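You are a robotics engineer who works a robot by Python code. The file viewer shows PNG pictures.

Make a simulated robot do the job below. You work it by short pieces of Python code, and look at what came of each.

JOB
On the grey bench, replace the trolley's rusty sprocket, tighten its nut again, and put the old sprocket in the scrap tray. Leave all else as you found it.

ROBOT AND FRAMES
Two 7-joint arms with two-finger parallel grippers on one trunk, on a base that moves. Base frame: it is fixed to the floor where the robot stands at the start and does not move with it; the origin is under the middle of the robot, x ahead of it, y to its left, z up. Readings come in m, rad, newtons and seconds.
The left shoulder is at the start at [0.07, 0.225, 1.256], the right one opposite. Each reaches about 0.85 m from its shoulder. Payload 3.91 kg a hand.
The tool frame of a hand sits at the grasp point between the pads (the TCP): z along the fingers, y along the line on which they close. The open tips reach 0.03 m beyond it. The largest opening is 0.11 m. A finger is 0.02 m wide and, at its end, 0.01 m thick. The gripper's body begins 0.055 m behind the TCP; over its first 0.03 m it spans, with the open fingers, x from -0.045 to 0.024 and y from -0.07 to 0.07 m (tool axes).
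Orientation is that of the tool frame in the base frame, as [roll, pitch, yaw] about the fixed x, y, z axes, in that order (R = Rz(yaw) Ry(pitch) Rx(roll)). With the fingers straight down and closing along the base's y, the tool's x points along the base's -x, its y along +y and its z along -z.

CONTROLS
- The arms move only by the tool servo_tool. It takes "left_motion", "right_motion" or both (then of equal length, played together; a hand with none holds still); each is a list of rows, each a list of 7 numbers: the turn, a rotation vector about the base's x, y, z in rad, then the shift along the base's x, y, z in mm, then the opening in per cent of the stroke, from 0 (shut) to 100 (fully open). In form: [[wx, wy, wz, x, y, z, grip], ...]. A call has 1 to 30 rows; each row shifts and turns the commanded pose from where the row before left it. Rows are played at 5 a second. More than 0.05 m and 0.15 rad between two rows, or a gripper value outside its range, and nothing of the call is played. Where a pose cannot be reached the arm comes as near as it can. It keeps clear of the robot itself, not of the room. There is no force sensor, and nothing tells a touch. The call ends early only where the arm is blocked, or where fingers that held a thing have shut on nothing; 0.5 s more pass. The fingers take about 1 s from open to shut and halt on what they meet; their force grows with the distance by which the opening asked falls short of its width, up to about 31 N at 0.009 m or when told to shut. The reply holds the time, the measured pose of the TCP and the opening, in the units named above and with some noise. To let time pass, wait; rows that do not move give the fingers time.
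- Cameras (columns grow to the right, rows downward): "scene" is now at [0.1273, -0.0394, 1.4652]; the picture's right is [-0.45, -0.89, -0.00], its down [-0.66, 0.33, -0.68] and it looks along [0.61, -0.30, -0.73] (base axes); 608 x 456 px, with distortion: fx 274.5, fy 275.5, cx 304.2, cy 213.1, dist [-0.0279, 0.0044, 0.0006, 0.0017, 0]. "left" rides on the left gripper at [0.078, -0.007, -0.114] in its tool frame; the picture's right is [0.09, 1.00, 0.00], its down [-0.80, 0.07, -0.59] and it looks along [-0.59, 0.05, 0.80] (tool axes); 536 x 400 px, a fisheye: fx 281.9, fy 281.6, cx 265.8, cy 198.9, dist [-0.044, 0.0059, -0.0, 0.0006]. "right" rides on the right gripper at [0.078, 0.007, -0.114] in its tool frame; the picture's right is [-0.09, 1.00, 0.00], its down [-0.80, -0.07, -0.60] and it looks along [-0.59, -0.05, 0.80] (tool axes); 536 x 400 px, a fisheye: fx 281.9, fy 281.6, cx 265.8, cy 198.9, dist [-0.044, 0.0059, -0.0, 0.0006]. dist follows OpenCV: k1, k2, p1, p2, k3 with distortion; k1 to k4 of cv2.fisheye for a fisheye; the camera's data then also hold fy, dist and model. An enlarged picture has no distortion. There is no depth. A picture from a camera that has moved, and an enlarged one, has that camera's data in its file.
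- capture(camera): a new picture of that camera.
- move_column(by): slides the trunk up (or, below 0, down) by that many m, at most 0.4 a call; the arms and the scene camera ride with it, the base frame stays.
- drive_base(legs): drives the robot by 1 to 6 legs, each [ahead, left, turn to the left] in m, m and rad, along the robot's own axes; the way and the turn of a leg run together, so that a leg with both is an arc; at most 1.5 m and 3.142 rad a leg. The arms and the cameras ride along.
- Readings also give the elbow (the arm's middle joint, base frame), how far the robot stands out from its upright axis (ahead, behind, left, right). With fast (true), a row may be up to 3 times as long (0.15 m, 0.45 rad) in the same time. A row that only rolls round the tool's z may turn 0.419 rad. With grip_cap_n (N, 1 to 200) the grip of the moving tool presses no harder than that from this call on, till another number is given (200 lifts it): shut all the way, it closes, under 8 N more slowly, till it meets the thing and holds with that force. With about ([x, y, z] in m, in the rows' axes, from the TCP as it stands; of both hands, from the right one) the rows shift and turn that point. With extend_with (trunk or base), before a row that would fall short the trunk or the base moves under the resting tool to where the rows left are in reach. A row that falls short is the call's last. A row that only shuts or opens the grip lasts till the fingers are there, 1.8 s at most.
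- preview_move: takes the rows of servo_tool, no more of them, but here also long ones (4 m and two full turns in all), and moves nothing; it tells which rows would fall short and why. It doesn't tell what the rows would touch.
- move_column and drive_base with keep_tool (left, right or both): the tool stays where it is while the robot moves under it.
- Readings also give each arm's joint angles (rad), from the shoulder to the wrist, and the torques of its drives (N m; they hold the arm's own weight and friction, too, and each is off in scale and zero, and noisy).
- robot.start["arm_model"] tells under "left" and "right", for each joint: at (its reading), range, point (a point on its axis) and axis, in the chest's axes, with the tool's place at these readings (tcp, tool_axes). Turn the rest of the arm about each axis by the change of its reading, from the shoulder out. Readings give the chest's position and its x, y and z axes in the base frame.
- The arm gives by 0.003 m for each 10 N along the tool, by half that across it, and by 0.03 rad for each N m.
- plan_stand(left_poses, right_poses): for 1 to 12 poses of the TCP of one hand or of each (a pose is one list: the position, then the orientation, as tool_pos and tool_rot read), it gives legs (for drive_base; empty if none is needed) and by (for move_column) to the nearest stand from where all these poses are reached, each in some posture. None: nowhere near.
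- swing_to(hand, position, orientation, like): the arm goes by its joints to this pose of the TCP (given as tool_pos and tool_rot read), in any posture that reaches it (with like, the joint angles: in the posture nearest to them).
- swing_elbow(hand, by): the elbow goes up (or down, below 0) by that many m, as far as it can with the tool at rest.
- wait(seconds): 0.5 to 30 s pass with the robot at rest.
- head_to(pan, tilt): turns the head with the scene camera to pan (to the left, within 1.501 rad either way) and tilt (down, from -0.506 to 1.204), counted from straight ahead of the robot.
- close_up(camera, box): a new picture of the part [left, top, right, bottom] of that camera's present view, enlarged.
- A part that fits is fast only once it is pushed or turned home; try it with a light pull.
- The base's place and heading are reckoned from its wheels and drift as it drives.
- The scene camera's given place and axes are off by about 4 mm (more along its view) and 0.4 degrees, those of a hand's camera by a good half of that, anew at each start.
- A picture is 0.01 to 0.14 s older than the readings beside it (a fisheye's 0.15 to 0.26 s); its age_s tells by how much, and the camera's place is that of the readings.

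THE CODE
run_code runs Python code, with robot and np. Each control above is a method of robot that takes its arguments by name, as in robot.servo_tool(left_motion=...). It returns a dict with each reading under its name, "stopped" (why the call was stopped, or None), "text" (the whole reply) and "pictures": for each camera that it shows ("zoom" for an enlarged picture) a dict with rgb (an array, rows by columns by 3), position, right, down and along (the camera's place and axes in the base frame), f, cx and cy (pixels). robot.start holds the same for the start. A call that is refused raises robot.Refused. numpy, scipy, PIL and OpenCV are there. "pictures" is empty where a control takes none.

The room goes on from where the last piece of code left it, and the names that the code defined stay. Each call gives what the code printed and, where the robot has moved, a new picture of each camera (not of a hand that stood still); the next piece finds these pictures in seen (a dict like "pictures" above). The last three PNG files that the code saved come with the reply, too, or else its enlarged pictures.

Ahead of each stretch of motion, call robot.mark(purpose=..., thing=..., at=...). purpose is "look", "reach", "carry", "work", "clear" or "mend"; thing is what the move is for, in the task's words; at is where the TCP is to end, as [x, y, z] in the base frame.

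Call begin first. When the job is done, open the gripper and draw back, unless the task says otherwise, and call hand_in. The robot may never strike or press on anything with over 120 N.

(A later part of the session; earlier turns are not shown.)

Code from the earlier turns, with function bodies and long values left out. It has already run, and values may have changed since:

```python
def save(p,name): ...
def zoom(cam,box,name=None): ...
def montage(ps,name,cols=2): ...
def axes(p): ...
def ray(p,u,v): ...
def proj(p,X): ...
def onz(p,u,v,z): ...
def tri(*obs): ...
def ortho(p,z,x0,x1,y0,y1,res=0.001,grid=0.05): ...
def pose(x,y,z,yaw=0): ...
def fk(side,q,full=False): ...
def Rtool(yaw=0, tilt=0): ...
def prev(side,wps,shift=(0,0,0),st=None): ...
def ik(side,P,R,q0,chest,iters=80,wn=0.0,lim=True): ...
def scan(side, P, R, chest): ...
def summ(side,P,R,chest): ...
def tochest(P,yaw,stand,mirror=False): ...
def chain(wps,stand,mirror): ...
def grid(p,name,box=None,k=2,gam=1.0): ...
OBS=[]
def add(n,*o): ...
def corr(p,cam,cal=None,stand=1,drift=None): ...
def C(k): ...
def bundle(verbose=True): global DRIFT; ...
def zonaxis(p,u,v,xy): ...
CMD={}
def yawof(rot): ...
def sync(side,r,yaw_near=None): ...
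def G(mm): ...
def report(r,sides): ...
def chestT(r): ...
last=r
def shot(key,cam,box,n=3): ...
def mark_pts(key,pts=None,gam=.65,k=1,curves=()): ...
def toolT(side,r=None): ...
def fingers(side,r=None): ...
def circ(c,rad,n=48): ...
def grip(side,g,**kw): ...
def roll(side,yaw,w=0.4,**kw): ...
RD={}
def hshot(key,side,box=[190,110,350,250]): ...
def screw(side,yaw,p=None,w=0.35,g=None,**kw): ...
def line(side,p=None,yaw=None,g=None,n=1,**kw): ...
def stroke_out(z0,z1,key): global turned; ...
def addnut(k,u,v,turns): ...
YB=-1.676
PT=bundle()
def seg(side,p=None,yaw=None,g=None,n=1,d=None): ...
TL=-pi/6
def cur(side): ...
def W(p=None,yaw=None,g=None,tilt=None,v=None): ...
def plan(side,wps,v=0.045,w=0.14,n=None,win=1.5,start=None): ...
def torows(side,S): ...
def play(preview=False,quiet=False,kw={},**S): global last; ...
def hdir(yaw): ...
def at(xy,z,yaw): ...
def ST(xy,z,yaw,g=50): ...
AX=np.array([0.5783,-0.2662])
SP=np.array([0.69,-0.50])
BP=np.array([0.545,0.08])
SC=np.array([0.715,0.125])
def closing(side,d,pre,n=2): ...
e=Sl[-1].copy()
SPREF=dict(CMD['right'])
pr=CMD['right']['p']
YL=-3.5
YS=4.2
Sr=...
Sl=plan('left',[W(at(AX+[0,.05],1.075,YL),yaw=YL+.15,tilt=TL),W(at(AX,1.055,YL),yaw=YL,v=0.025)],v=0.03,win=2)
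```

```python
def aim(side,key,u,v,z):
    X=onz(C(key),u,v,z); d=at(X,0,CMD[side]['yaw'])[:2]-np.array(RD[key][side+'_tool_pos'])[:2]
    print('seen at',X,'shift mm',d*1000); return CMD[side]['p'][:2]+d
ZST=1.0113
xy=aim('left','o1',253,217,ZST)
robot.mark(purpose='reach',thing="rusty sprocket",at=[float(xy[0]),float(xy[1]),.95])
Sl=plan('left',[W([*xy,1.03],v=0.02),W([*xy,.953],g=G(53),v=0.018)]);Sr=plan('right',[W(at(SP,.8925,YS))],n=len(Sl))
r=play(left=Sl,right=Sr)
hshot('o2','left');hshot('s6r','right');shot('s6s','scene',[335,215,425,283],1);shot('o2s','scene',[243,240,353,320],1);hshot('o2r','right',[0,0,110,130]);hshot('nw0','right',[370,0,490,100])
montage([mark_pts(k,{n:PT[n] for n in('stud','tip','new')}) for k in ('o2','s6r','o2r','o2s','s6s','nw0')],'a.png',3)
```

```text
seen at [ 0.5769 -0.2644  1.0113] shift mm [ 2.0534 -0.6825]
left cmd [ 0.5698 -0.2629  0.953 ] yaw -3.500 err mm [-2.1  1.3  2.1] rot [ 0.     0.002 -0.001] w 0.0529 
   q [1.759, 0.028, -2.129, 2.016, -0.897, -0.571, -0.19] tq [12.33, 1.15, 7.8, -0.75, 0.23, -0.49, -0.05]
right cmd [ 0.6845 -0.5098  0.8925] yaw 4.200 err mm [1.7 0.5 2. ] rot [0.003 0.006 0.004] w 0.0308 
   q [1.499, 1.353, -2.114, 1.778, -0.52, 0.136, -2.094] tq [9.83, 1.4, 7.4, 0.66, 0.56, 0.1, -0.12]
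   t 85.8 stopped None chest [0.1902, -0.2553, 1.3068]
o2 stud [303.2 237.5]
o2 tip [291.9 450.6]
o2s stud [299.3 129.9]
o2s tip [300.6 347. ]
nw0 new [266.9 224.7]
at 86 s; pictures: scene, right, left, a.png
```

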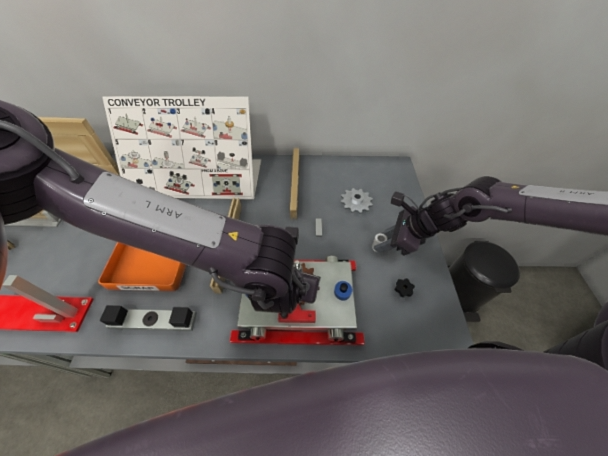

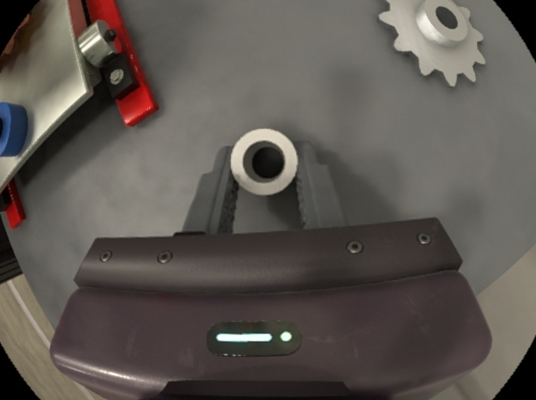

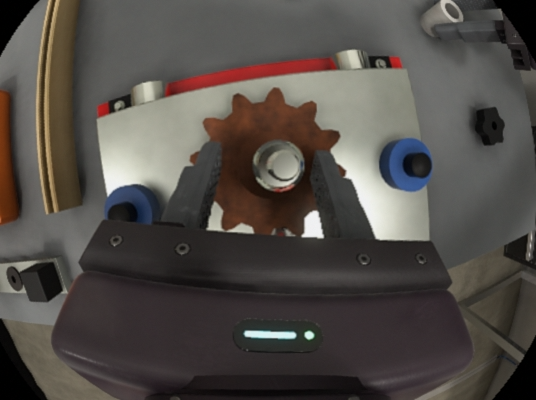

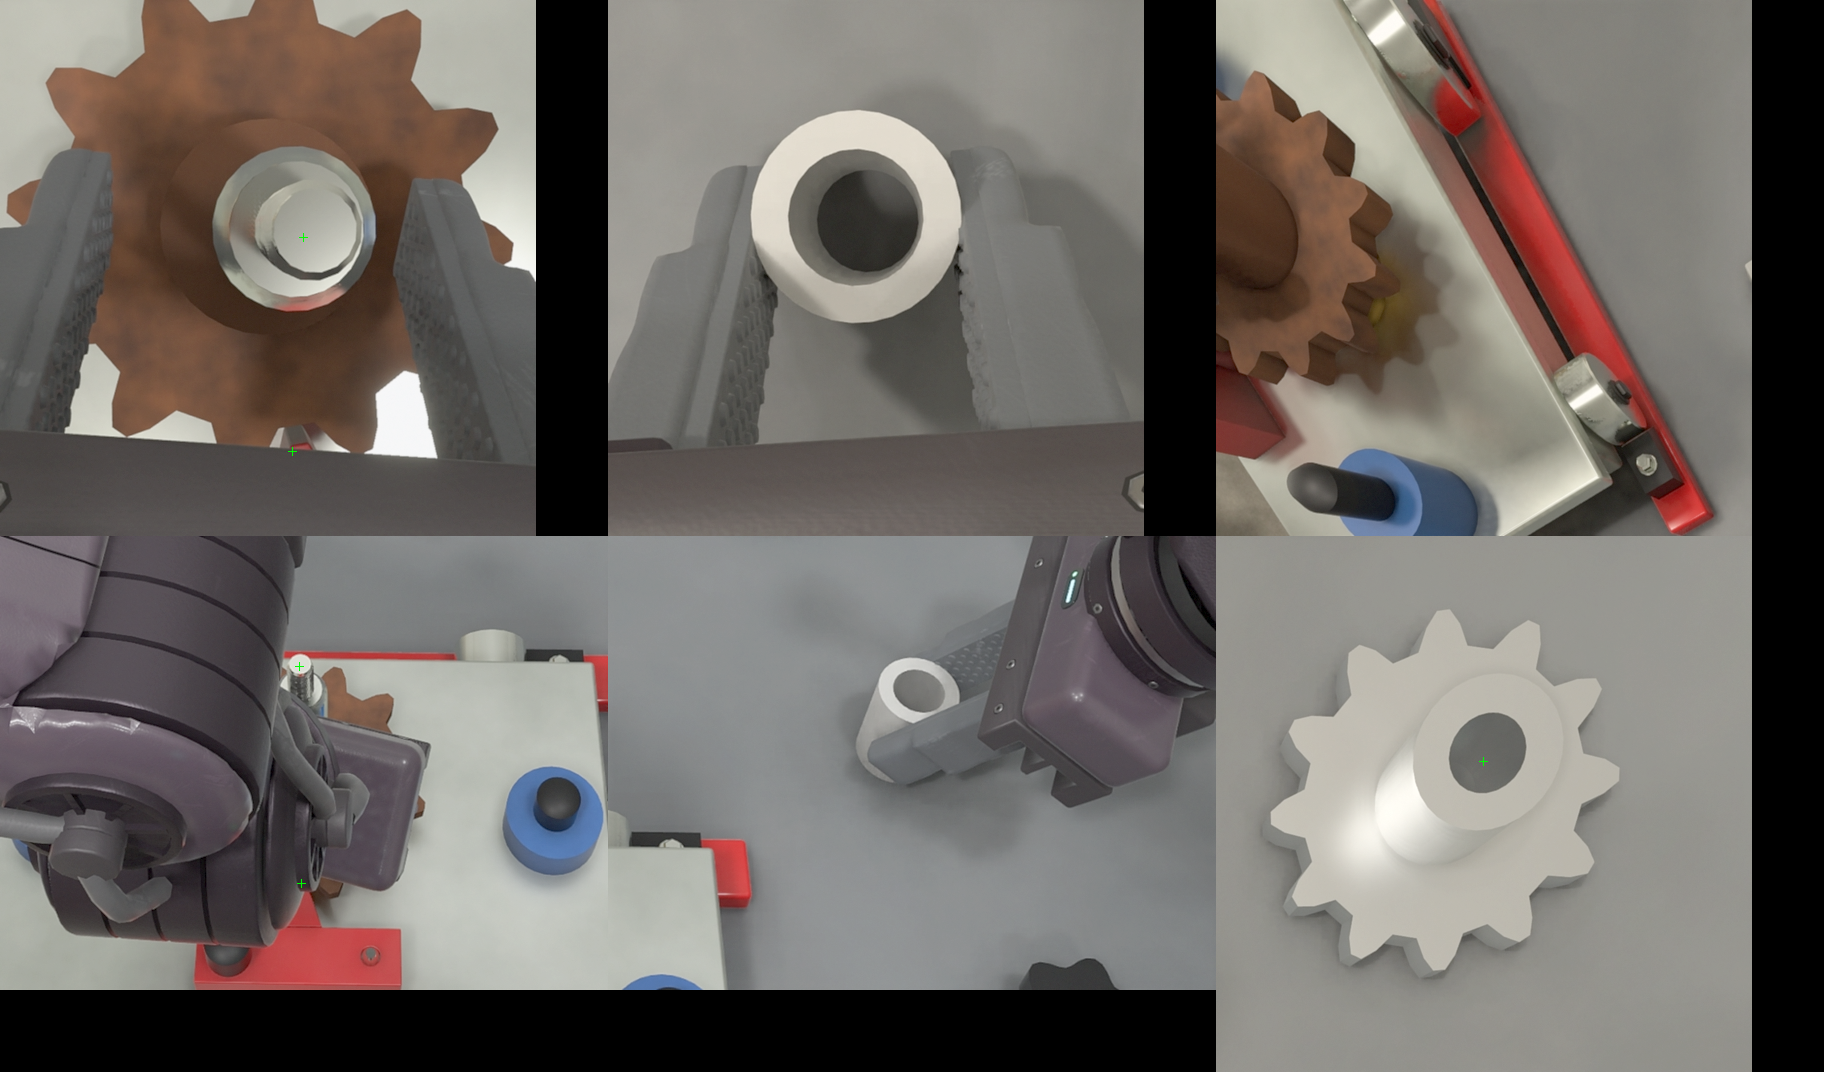

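```python
for a,b in [((338,85),(414,14)),((390,152),(494,121)),((104,122),(51,76)),((309,369),(368,450)),((146,355),(120,431))]: print(tri((C('o1'),*a),(C('o2'),*b)))
for a,b in [((168,115),(102,57)),((396,119),(435,63))]: print(tri((C('s1r'),*a),(C('s2r'),*b)))
xy=aim('left','o2',315,231,ZST)
add('new',('nw0',271.5,216));add('nt3',('nw0',56,283));add('nt2',('nw0',229,75));add('nt1',('nw0',214,434))
PT=bundle(False);print({k:PT[k] for k in('new','nt1','nt2','nt3','tip','stud')})
```

```text
(array([ 0.6057, -0.3   ,  0.9439]), array([0.0061, 0.0061]))
(array([ 0.5848, -0.3109,  0.9373]), array([0.5412, 0.5412]))
(array([ 0.6205, -0.2325,  0.8996]), array([1.7824, 1.7824]))
(array([ 0.5243, -0.2754,  0.9049]), array([1.8334, 1.8334]))
(array([ 0.5388, -0.22  ,  0.8723]), array([0.8222, 0.8222]))
(array([ 0.5451, -0.2256,  0.9126]), array([0.539, 0.539]))
(array([ 0.62  , -0.2318,  0.8982]), array([0.0993, 0.0993]))
seen at [ 0.5782 -0.2673  1.0113] shift mm [-0.046  -1.7131]
{'new': array([ 0.8643, -0.4774,  0.8716]), 'nt1': array([ 0.8644, -0.5306,  0.8513]), 'nt2': array([ 0.8808, -0.4302,  0.853 ]), 'nt3': array([ 0.7959, -0.4632,  0.8872]), 'tip': array([ 0.5325, -0.2608,  0.916 ]), 'stud': array([ 0.578 , -0.2663,  1.0118])}
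at 86 s; pictures: none, as the robot has not moved
```

```python
OBS[:]=[o for o in OBS if not(o[1]=='nw0' and o[0]!='new')]
PT=bundle(False);print({k:PT[k] for k in('new','nt1','nt2','nt3','tip','stud')})
prs=[((338,85),(414,14)),((390,152),(494,121)),((104,122),(51,76)),((309,369),(368,450)),((146,355),(120,431))]
def cfit(P):
    P=np.array(P)[:,:2];A=np.c_[2*P,np.ones(len(P))];s=np.linalg.lstsq(A,(P**2).sum(1),rcond=None)[0];c=s[:2];return c,np.sqrt(s[2]+c@c)
def phase(P,c):
    a=np.arctan2(*(np.array(P)[:,:2]-c).T[::-1]); return np.degrees(np.angle(np.exp(12j*a).mean())/12)
for z in (0.912,0.916,0.92):
    A=[onz(C('o1'),*a,z) for a,b in prs];B=[onz(C('o2'),*b,z) for a,b in prs]
    print(z,cfit(A),cfit(B),phase(A,cfit(A)[0]),phase(B,cfit(B)[0]))
tn=[(228,75),(318,88),(383,147),(403,238),(376,330),(305,402),(214,434),(138,421),(79,366),(56,283),(77,187),(139,112)]
for z in (0.852,0.855,0.858):
    A=[onz(C('nw0'),*a,z) for a in tn];print(z,cfit(A),phase(A,cfit(A)[0]),zonaxis(C('nw0'),271.5,216,cfit(A)[0]))
t1=[(243,71),(327,73),(396,119),(168,115),(125,186),(125,267),(163,340),(235,384),(316,386),(386,348)]
A=[onz(C('s1r'),*a,.916) for a in t1];print(cfit(A),phase(A,cfit(A)[0]))
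d=onz(C('s1r'),138,229,.916)-onz(C('s1r'),267,231,ZST);print('pawl dir',np.degrees(np.arctan2(d[1],d[0])))
```

```text
{'new': array([ 0.8641, -0.4774,  0.8715]), 'nt1': array([ 0.8655, -0.5305,  0.8537]), 'nt2': array([ 0.8621, -0.4247,  0.857 ]), 'nt3': array([ 0.8124, -0.4784,  0.8554]), 'tip': array([ 0.5325, -0.2609,  0.9154]), 'stud': array([ 0.578 , -0.2662,  1.0116])}
0.912 (array([ 0.5763, -0.2647]), np.float64(0.05248804568030289)) (array([ 0.5781, -0.2682]), np.float64(0.052198130896650874)) 8.892454971078086 8.721854307820815
0.916 (array([ 0.5763, -0.2645]), np.float64(0.05174314325262708)) (array([ 0.5782, -0.2679]), np.float64(0.05105187335078466)) 8.892454971078186 8.721854307820855
0.92 (array([ 0.5763, -0.2644]), np.float64(0.050998240824954855)) (array([ 0.5782, -0.2677]), np.float64(0.04990561580491468)) 8.892454971078365 8.721854307820868
0.852 (array([ 0.8679, -0.4769]), np.float64(0.053200961751627064)) 0.5933674960425259 (np.float64(0.8685514443663723), np.float64(0.00015435118985315064))
0.855 (array([ 0.865 , -0.4774]), np.float64(0.052301327523482)) 0.593367496042545 (np.float64(0.8712715575863735), np.float64(0.0001517410939256365))
0.858 (array([ 0.8621, -0.4779]), np.float64(0.05140169329531763)) 0.5933674960425124 (np.float64(0.8739916708063804), np.float64(0.00014913099800168181))
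(array([ 0.5777, -0.2661]), np.float64(0.05161900674800506)) 8.24939925106554
pawl dir 173.46884959351124
at 86 s; pictures: none, as the robot has not moved
```

```python
SPSET=last
Sr=seg('right',d=[0,0,1.2],n=2); e=Sr[-1].copy(); e[4]=G(50); Sr.append(e)
Sl=closing('left',[0,-1.9,-6.5],47)
r=play(left=Sl,right=Sr)
hshot('o3','left');hshot('s7r','right')
montage([mark_pts(k,{n:PT[n] for n in('stud','tip','new')}) for k in ('o3','s7r')],'a.png',2)
```

```text
left cmd [ 0.5698 -0.2648  0.9465] yaw -3.500 err mm [-3.   2.1 -0.5] rot [ 0.003 -0.004  0.001] w 0.0384 
   q [1.742, 0.012, -2.142, 2.004, -0.894, -0.592, -0.19] tq [12.39, 0.31, 9.18, -2.02, 0.63, -0.68, -0.07]
right cmd [ 0.6845 -0.5098  0.8937] yaw 4.200 err mm [1.9 1.2 0. ] rot [0.004 0.008 0.005] w 0.0496 
   q [1.496, 1.349, -2.114, 1.775, -0.518, 0.138, -2.093] tq [10.99, 1.43, 8.36, 1.55, 0.85, 0.29, -0.14]
   t 87.4 stopped None chest [0.1906, -0.2551, 1.3067]
o3 stud [299.1 226.1]
o3 tip [292.7 457.2]
at 87 s; pictures: scene, right, left, a.png
```

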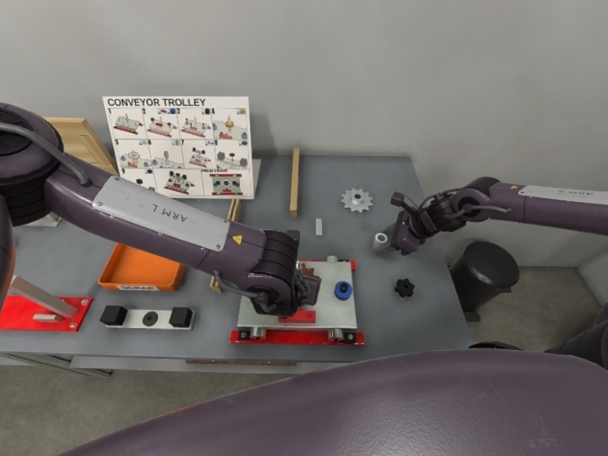

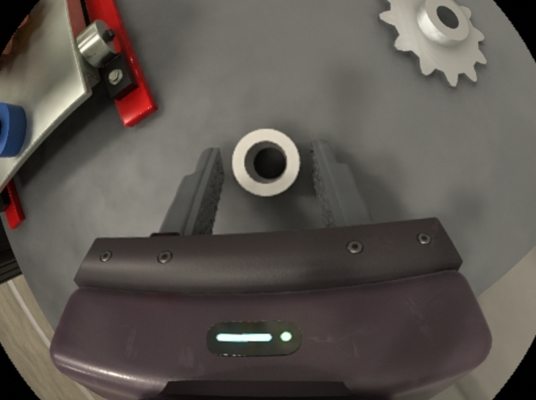

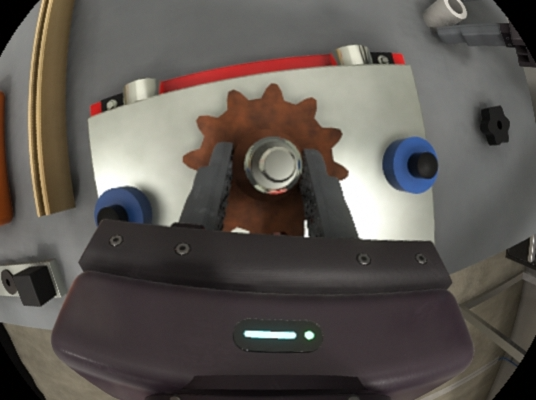

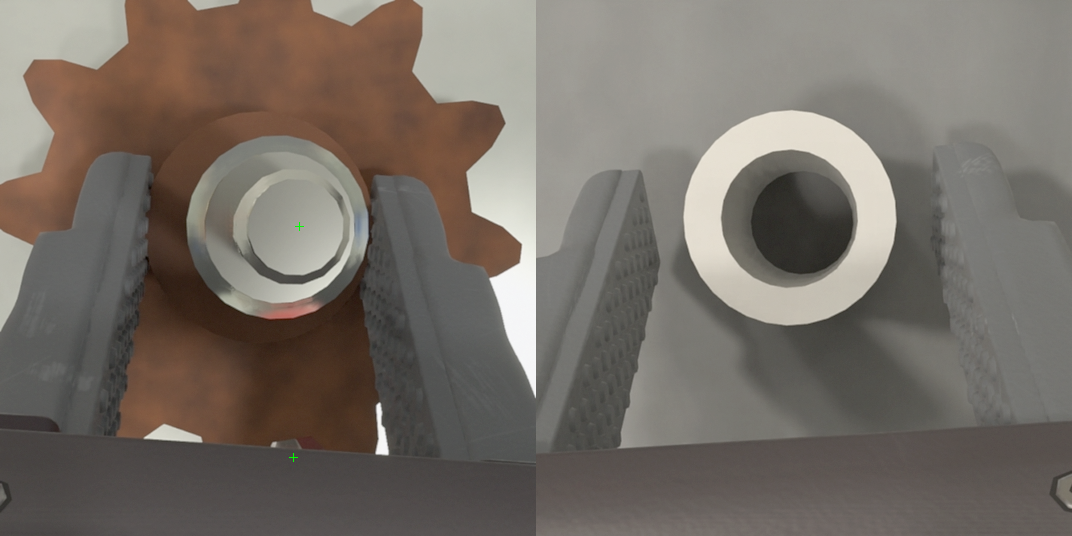

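```python
robot.mark(purpose='carry',thing="rusty sprocket",at=[float(x) for x in at(SC,.89,-3.0)])
Sl=plan('left',[W([.5698,-.2644,.985],v=0.009)]);pr=CMD['right']['p'];Sr=plan('right',[W([pr[0],pr[1],.95])],n=len(Sl))
r=play(left=Sl,right=Sr); hshot('o4','left')
ok=abs(r['left_tool_pos'][2]-.985)<0.003 and r['left_gripper_width']>0.036
montage([mark_pts(k,{n:PT[n] for n in('stud','tip','new')}) for k in ('o3','o4')],'a.png',2)
```

```text
left cmd [ 0.5698 -0.2644  0.985 ] yaw -3.500 err mm [-1.5  1.5  0.2] rot [ 0.006 -0.002  0.   ] w 0.0384 
   q [1.829, 0.04, -2.065, 2.066, -0.969, -0.513, -0.131] tq [13.53, 2.02, 9.92, -2.42, 0.27, -0.98, -0.03]
right cmd [ 0.6845 -0.5098  0.95  ] yaw 4.200 err mm [ 0.4 -0.7  0.2] rot [0.005 0.007 0.002] w 0.0496 
   q [1.607, 1.449, -2.032, 1.88, -0.707, 0.141, -2.073] tq [9.97, -0.56, 8.85, 1.1, 0.82, 0.39, -0.11]
   t 88.9 stopped None chest [0.1907, -0.2555, 1.3064]
o3 stud [299.1 226.1]
o3 tip [292.7 457.2]
o4 stud [269.5 221.2]
o4 tip [279.5 412.9]
at 89 s; pictures: scene, right, left, a.png
```

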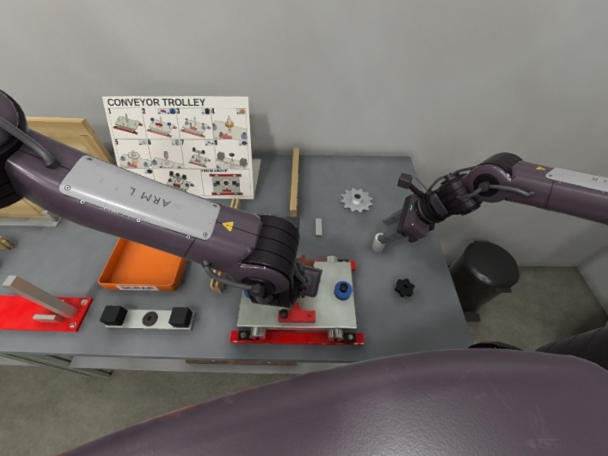

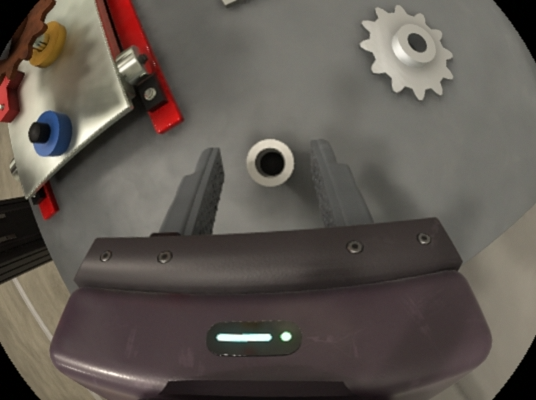

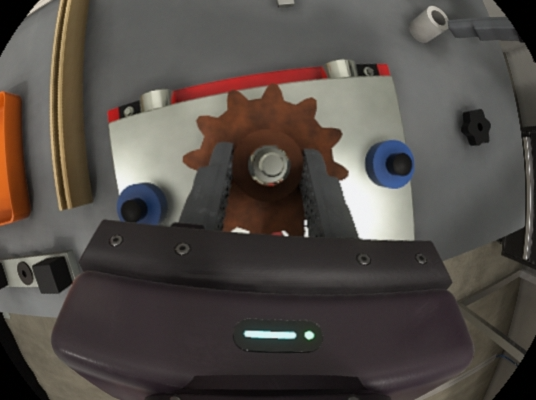

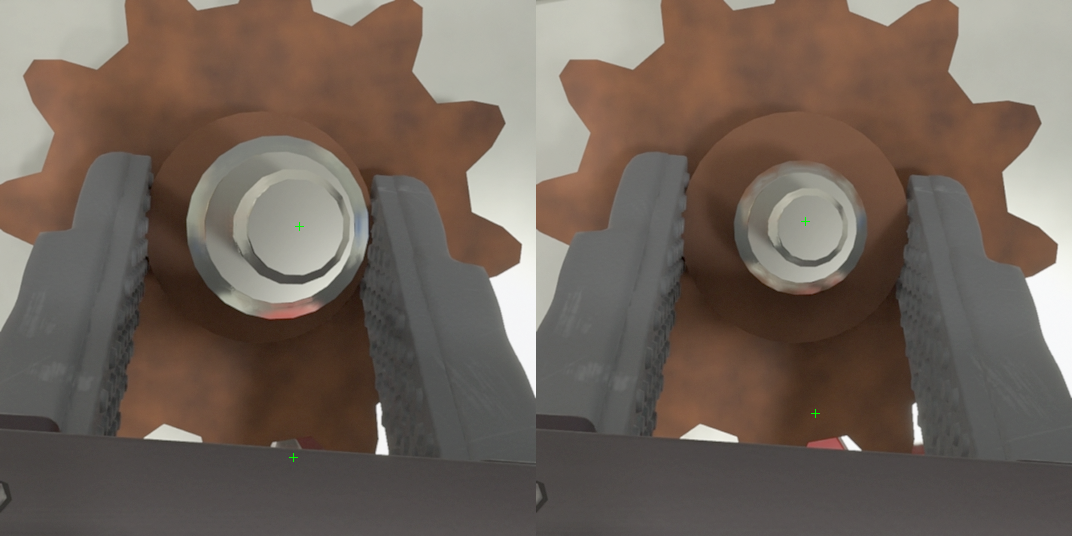

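```python
SC=np.array([0.718,0.13]);YC=-3.1;YN=4.7-np.radians(37.8);NW=np.array([0.8643,-0.4775])
Sl=plan('left',[W([.5695,-.2635,1.05],v=0.013),W([.5695,-.2635,1.07],v=0.015),W(at(SC+[-.015,-.04],1.0,YC),yaw=YC,v=0.04),W(at(SC,.96,YC),v=.03),W(at(SC,.90,YC),v=.025)],win=2)
Sr=plan('right',[W(at(NW,.945,YN),yaw=YN,g=G(56),v=0.02),W(at(NW,.92,YN),v=0.01)],win=2)
print(len(Sl),len(Sr));play(left=Sl,right=Sr,preview=True)
r=play(left=Sl,right=Sr); hshot('o5','left',[100,20,440,240]);hshot('w1','right',[175,70,365,240]);shot('o5s','scene',[90,205,210,300],1);shot('sh','scene',[253,240,343,320],1)
montage([mark_pts(k,{n:PT[n] for n in('stud','tip','new')}) for k in ('o5','w1','o5s','sh')],'a.png',2)
```

```text
23 14
23 every row is in reach
left cmd [0.7067 0.1295 0.9   ] yaw -3.100 err mm [-3.   0.2 -0.1] rot [0.001 0.003 0.001] w 0.0384 
   q [1.545, 1.002, -2.128, 1.653, -0.524, -0.312, -1.127] tq [15.37, -0.59, 11.2, -1.63, 1.38, -0.43, 0.01]
right cmd [ 0.8573 -0.4863  0.92  ] yaw 4.040 err mm [0.7 1.3 1.7] rot [ 0.003  0.008 -0.001] w 0.0556 
   q [1.477, 0.906, -1.974, 1.197, -0.604, 0.309, -1.881] tq [17.7, 1.02, 8.26, -0.9, 0.95, 0.22, -0.14]
   t 94.7 stopped None chest [0.193, -0.2524, 1.3059]
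w1 new [264.2 311.3]
sh stud [305.6 129.2]
sh tip [305.4 352.6]
at 95 s; pictures: scene, right, left, a.png
```

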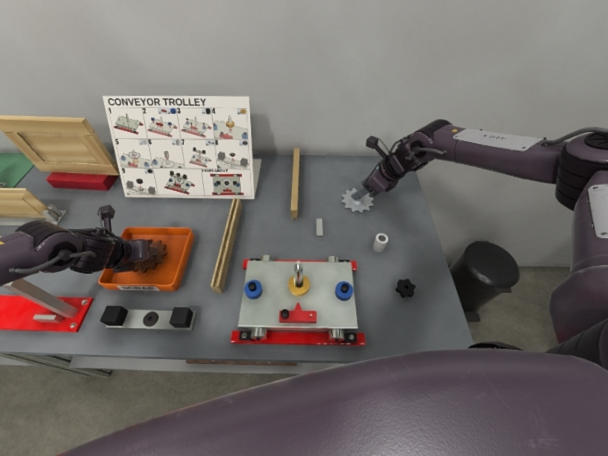

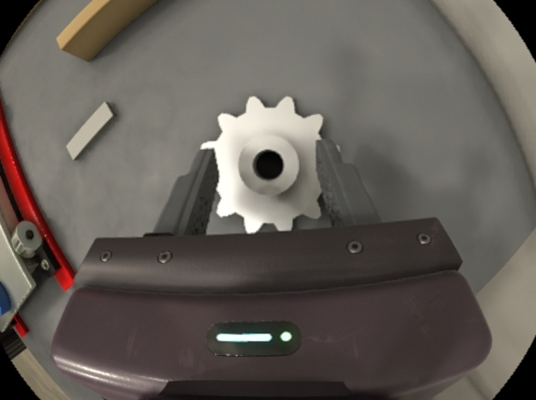

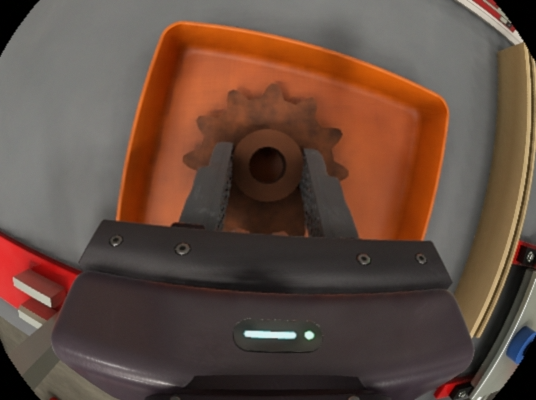

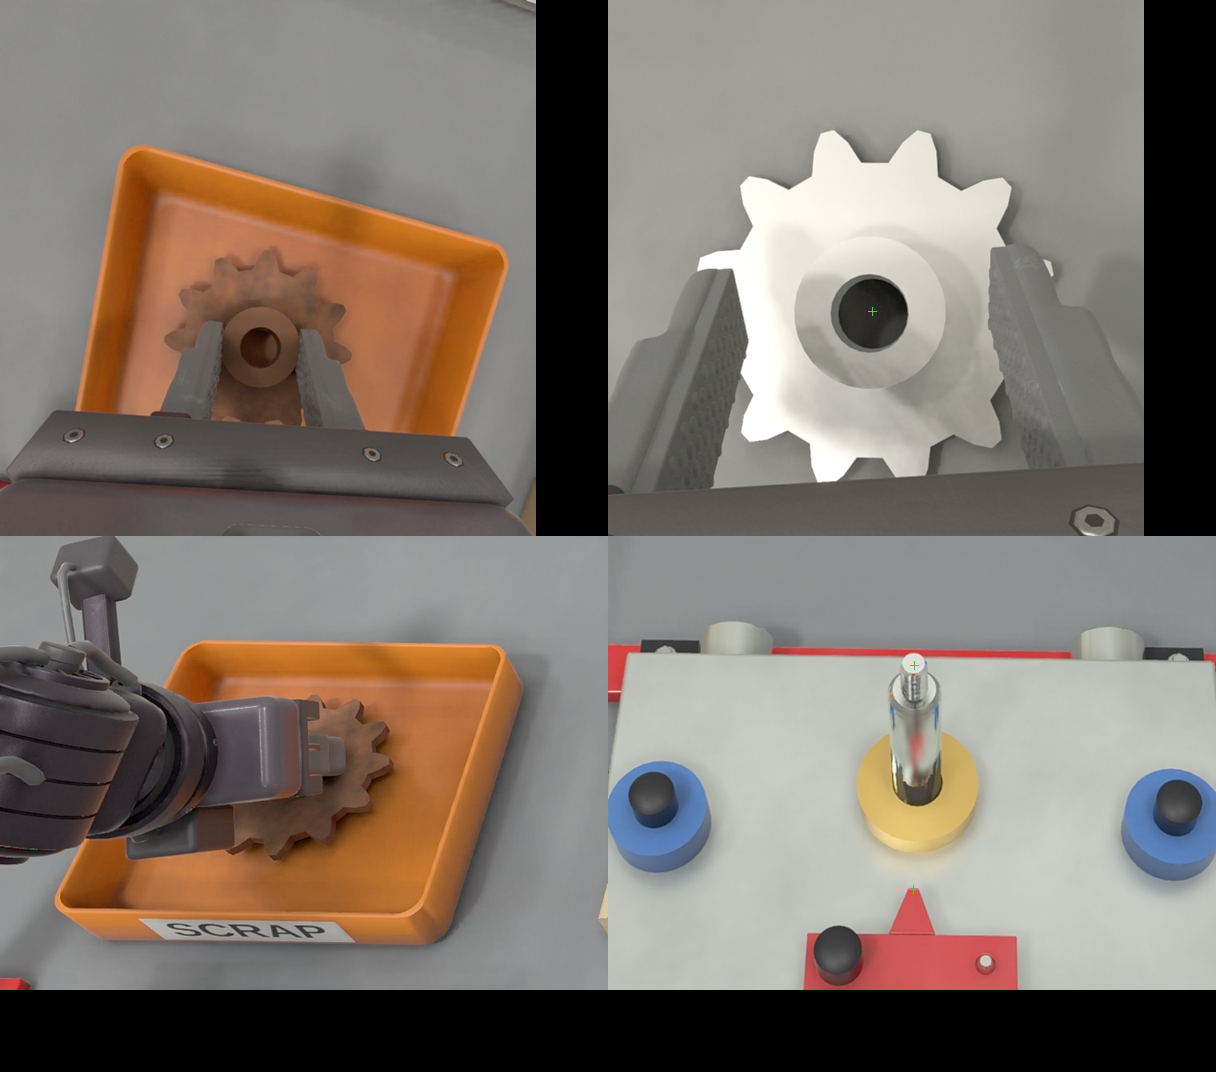

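```python
xy=aim('right','w1',262,312,0.871)
A=[onz(C('w1'),*a,.855) for a in[(220,132),(315,132),(399,182),(137,181),(139,443),(388,443)]];print(cfit(A),phase(A,cfit(A)[0]))
robot.mark(purpose='reach',thing="new sprocket",at=[float(xy[0]),float(xy[1]),.886])
Sr=plan('right',[W([*xy,.886],g=G(50),v=0.012)]);Sl=plan('left',[W(at(SC,.887,YC))],n=len(Sr))
r=play(left=Sl,right=Sr); hshot('o6','left');hshot('w2','right',[175,70,365,240]);shot('o6s','scene',[90,205,210,300],1);shot('w2s','scene',[325,170,395,222],1)
montage([mark_pts(k,{n:PT[n] for n in('stud','tip','new')}) for k in ('o6','w2','o6s','w2s')],'a.png',2)
```

```text
seen at [ 0.8636 -0.4771  0.871 ] shift mm [-1.4711 -0.949 ]
(array([ 0.8628, -0.4772]), np.float64(0.052405057977503715)) 1.085597164245724
left cmd [0.7067 0.1295 0.887 ] yaw -3.100 err mm [-1.2  0.8  4.7] rot [ 0.004 -0.002  0.004] w 0.0384 
   q [1.517, 0.984, -2.129, 1.627, -0.496, -0.316, -1.134] tq [12.44, -0.43, 8.47, -1.22, 0.65, 0.11, 0.01]
right cmd [ 0.8558 -0.4873  0.886 ] yaw 4.040 err mm [-0.8 -0.   1.4] rot [0.002 0.007 0.003] w 0.0496 
   q [1.396, 0.862, -1.976, 1.122, -0.536, 0.321, -1.894] tq [17.82, 1.62, 7.56, -1.01, 0.82, 0.06, -0.09]
   t 96.3 stopped None chest [0.191, -0.2526, 1.3062]
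w2 new [267.4 305.2]
w2s new [286.  231.2]
at 96 s; pictures: scene, right, left, a.png
```

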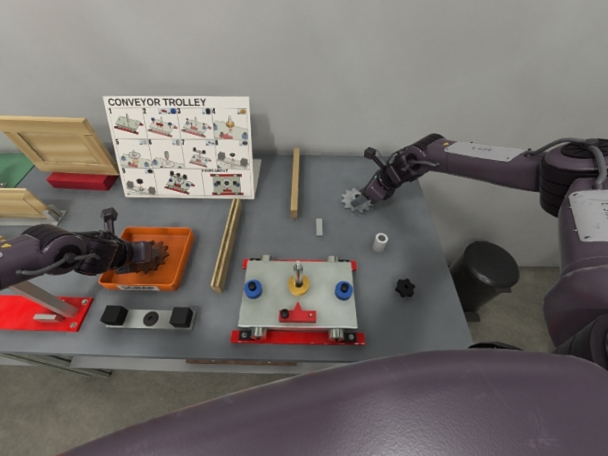

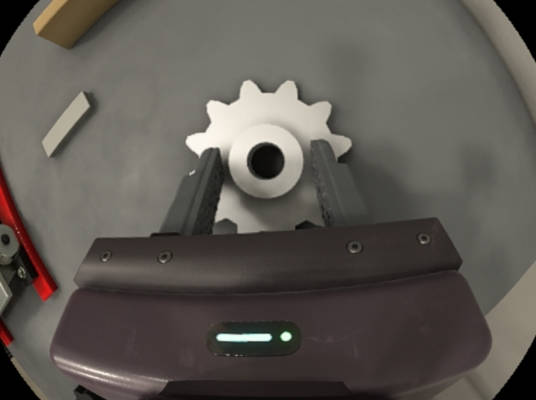

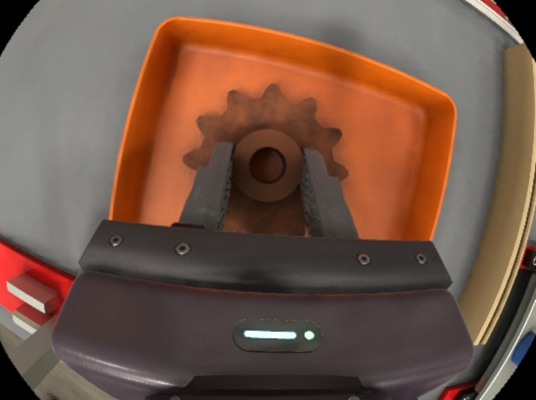

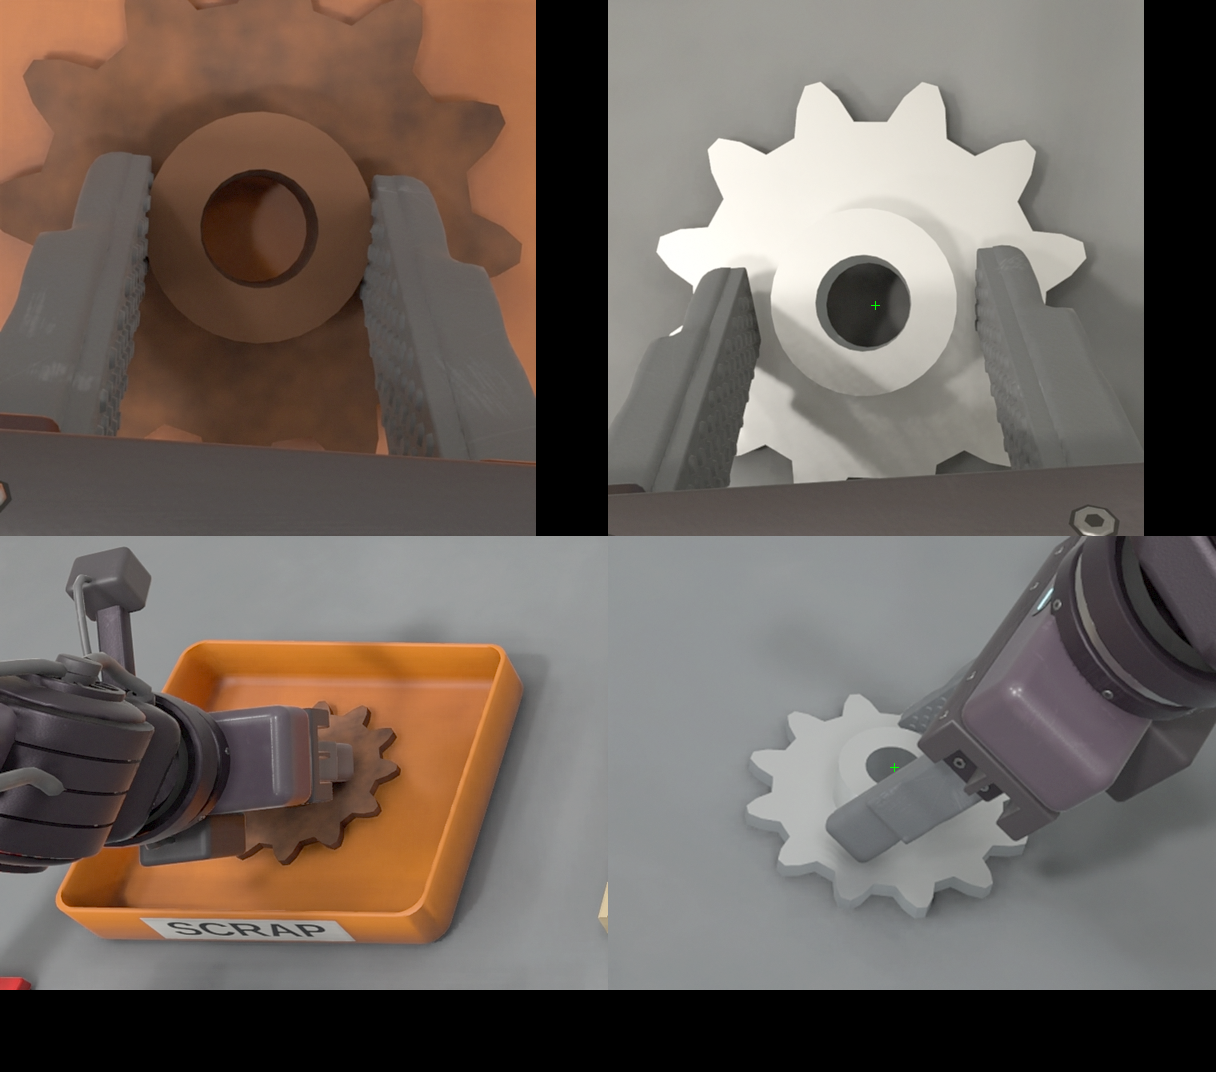

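```python
xy=aim('right','w2',255.5,302.5,0.871)
d=(xy-CMD['right']['p'][:2])*1000
Sl=seg('left',d=[0,0,3.5],n=2); e=Sl[-1].copy(); e[4]=G(56); Sl.append(e)
r=play(left=Sl,right=closing('right',[d[0],d[1],-1.5],46))
hshot('w3','right',[175,70,365,240]);hshot('w3b','right');hshot('o7','left');shot('w3s','scene',[325,170,395,222],1)
montage([mark_pts(k,{n:PT[n] for n in('new',)}) for k in ('o7','w3','w3s')],'a.png',3)
```

```text
seen at [ 0.8626 -0.4752  0.871 ] shift mm [0.5889 3.2523]
left cmd [0.7067 0.1295 0.8905] yaw -3.100 err mm [-5.1  1.   1.9] rot [0.003 0.002 0.004] w 0.0564 
   q [1.518, 0.99, -2.129, 1.632, -0.497, -0.312, -1.138] tq [13.72, -0.77, 9.25, -1.45, 0.8, -0.11, 0.08]
right cmd [ 0.8564 -0.484   0.8845] yaw 4.040 err mm [ 1.1 -0.4  2.5] rot [-0.001  0.001 -0.   ] w 0.0397 
   q [1.395, 0.86, -1.974, 1.126, -0.534, 0.307, -1.888] tq [15.38, 0.48, 6.84, 0.14, 0.64, 0.4, -0.1]
   t 97.9 stopped None chest [0.1911, -0.2526, 1.3062]
w3 new [256.9 315.9]
w3s new [286.  231.2]
at 98 s; pictures: scene, right, left, a.png
```

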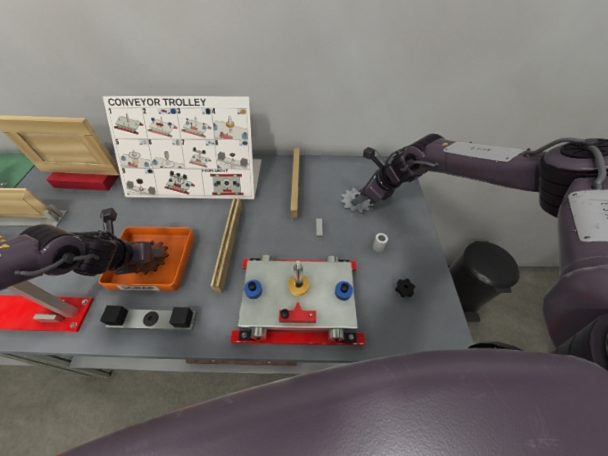

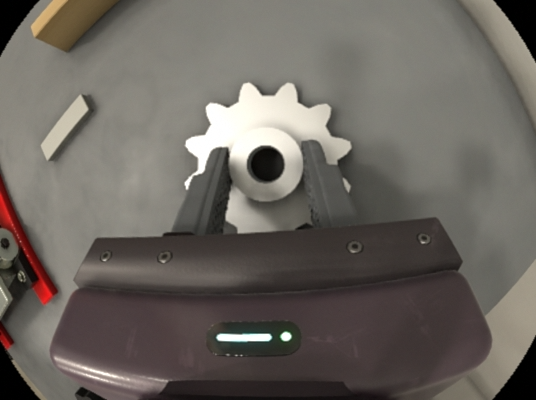

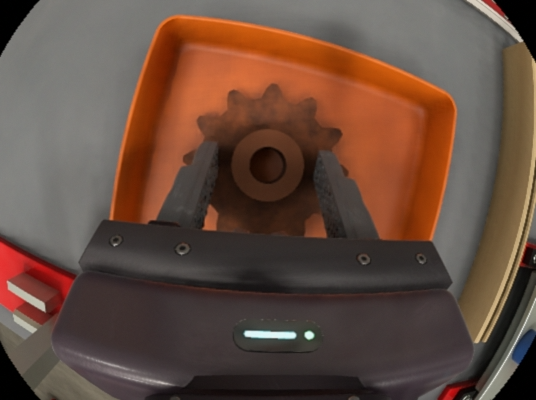

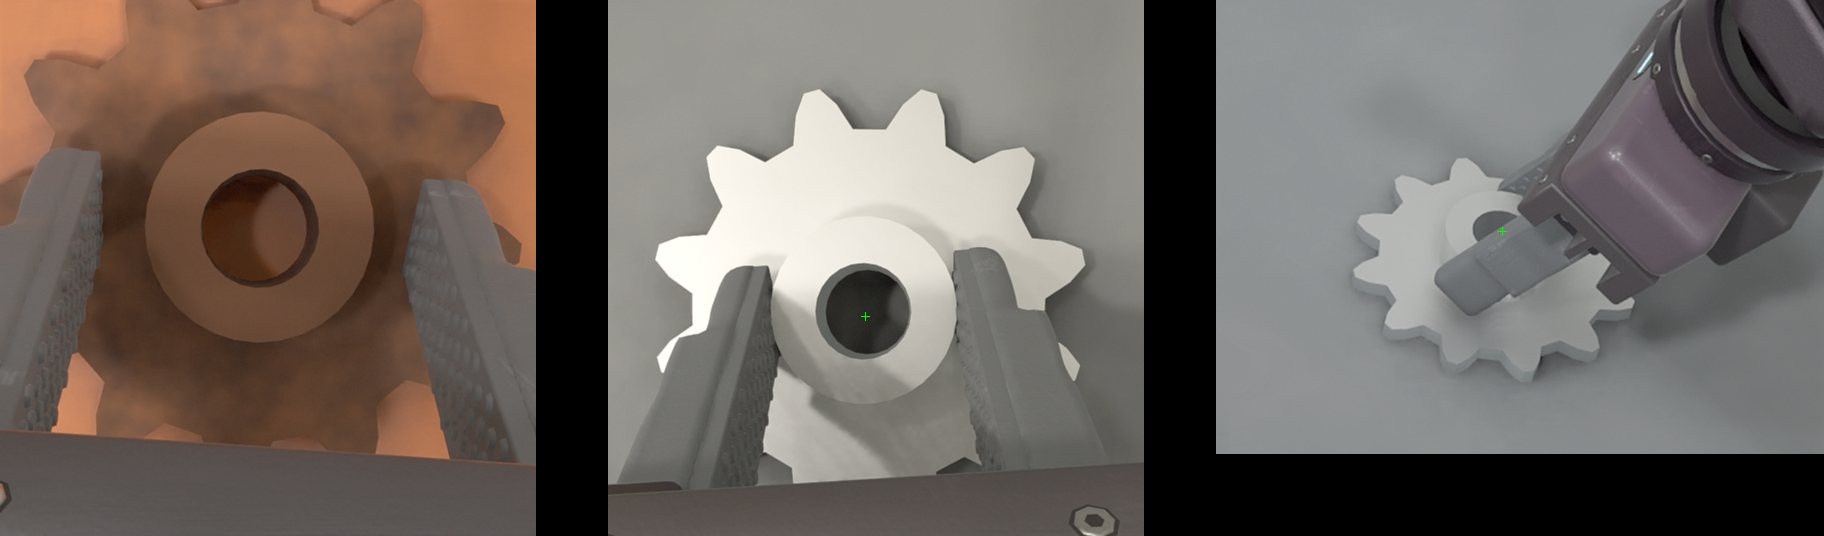

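```python
pr=CMD['right']['p'];pl=CMD['left']['p'];top=np.r_[SPREF['p'][:2]+[.0003,.0003],1.058]
robot.mark(purpose='carry',thing="new sprocket",at=[float(top[0]),float(top[1]),.946])
YT=4.7-np.radians(0.3)
Sr=plan('right',[W([pr[0],pr[1],.905],v=0.012),W([pr[0]-.01,pr[1]+.007,.95],v=0.025),W([.67,-.345,1.066],yaw=4.5,v=0.035),W(top+[0,0,.006],yaw=YT,v=0.03),W(top,v=0.01)],win=2)
Sl=plan('left',[W([pl[0],pl[1],.965],v=0.02),W([.56,.085,.98],yaw=YB-.1,tilt=0),W([*BP,.95],yaw=YB,v=0.02)],win=2)
print(len(Sl),len(Sr));play(left=Sl,right=Sr,preview=True)
r=play(left=Sl,right=Sr)
hshot('w4','right',[175,70,365,240]);hshot('w4b','right');hshot('w4c','right',[232,130,302,200]);hshot('b11','left',[190,60,350,200]);shot('w4s','scene',[243,215,353,305],1)
montage([mark_pts(k,{n:PT[n] for n in('stud',)}) for k in ('w4','w4c','w4s','b11')],'a.png',2)
```

```text
18 18
18 every row is in reach
left cmd [0.545 0.08  0.95 ] yaw -1.676 err mm [-3.1  2.3  0.6] rot [-0.003  0.005  0.002] w 0.0564 
   q [1.639, 1.1, -1.967, 1.997, -1.251, -0.106, 0.621] tq [11.22, -1.23, 8.52, -0.81, -0.09, -0.02, 0.0]
right cmd [ 0.5772 -0.2782  1.058 ] yaw 4.695 err mm [-0.3  0.1  2.6] rot [ 0.     0.004 -0.003] w 0.0397 
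   q [1.77, 1.028, -1.859, 2.278, -0.895, 0.087, -1.714] tq [13.64, -0.39, 9.82, 0.05, 1.52, 0.25, -0.17]
   t 102.6 stopped None chest [0.1891, -0.2521, 1.306]
w4 stud [263.6 306.6]
w4c stud [285.2 256. ]
w4s stud [305.2 238.8]
at 103 s; pictures: scene, right, left, a.png
```

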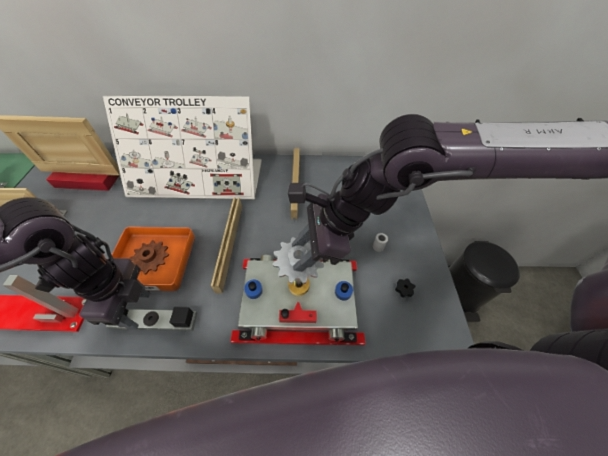

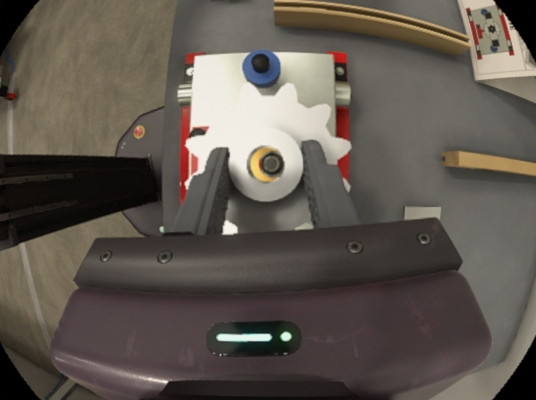

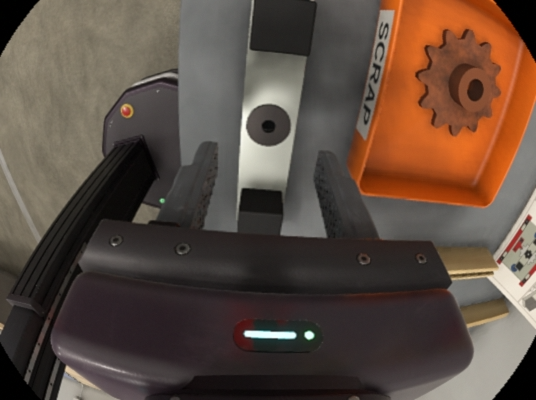

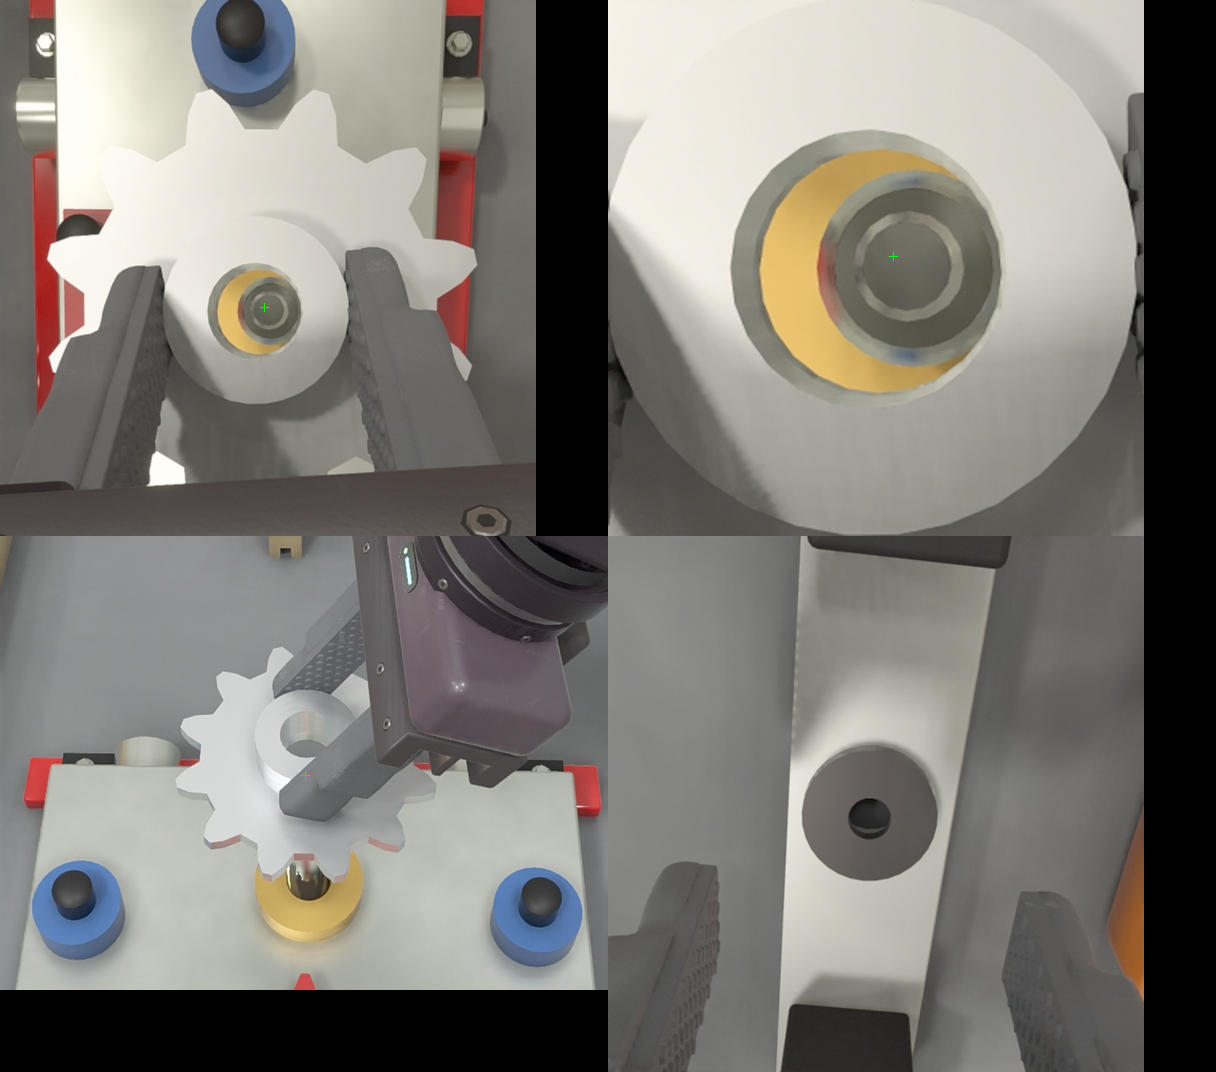

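```python
zt=last['right_tool_pos'][2]
B=onz(C('w4c'),274,270,zt-.037);Bt=onz(C('w4c'),261,268,zt-.016);S_=onz(C('w4c'),301,266,1.0116);S2=onz(C('w4c'),307,269,.989)
print(B,Bt,S_,S2)
A=[onz(C('w4'),*a,zt-.031) for a in[(205,91),(321,92),(421,153),(104,151),(50,252),(474,257)]];print(cfit(A),phase(A,cfit(A)[0]))
d=(S_+S2)[:2]/2-B[:2];print(d)
pr=CMD['right']['p']; dy=np.radians(8.3-phase(A,cfit(A)[0]))
r=play(right=plan('right',[W([*(pr[:2]+d),1.045],yaw=YT+dy,v=0.01),W([*(pr[:2]+d),1.029],v=0.01)]))
hshot('w5c','right',[232,130,302,200]);shot('w5s','scene',[243,215,353,305],1)
montage([mark_pts(k,{n:PT[n] for n in('stud',)}) for k in ('w5c','w5s')],'a.png',2)
```

```text
[ 0.5774 -0.2676  1.0236] [ 0.5773 -0.2677  1.0446] [ 0.5793 -0.2672  1.0116] [ 0.5792 -0.2672  0.989 ]
(array([ 0.5772, -0.2673]), np.float64(0.05136619838299815)) 8.200859680345168
[0.0019 0.0003]
right cmd [ 0.5791 -0.2779  1.029 ] yaw 4.696 err mm [ 0.  -0.1  1.4] rot [0.    0.003 0.003] w 0.0397 
   q [1.7, 1.009, -1.895, 2.238, -0.846, 0.031, -1.784] tq [13.18, -0.63, 9.62, 1.18, 1.65, 0.15, -0.09]
   t 104.1 stopped None chest [0.1891, -0.2521, 1.306]
w5c stud [263.1 255.9]
w5s stud [305.2 239.1]
at 104 s; pictures: scene, right, a.png
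```

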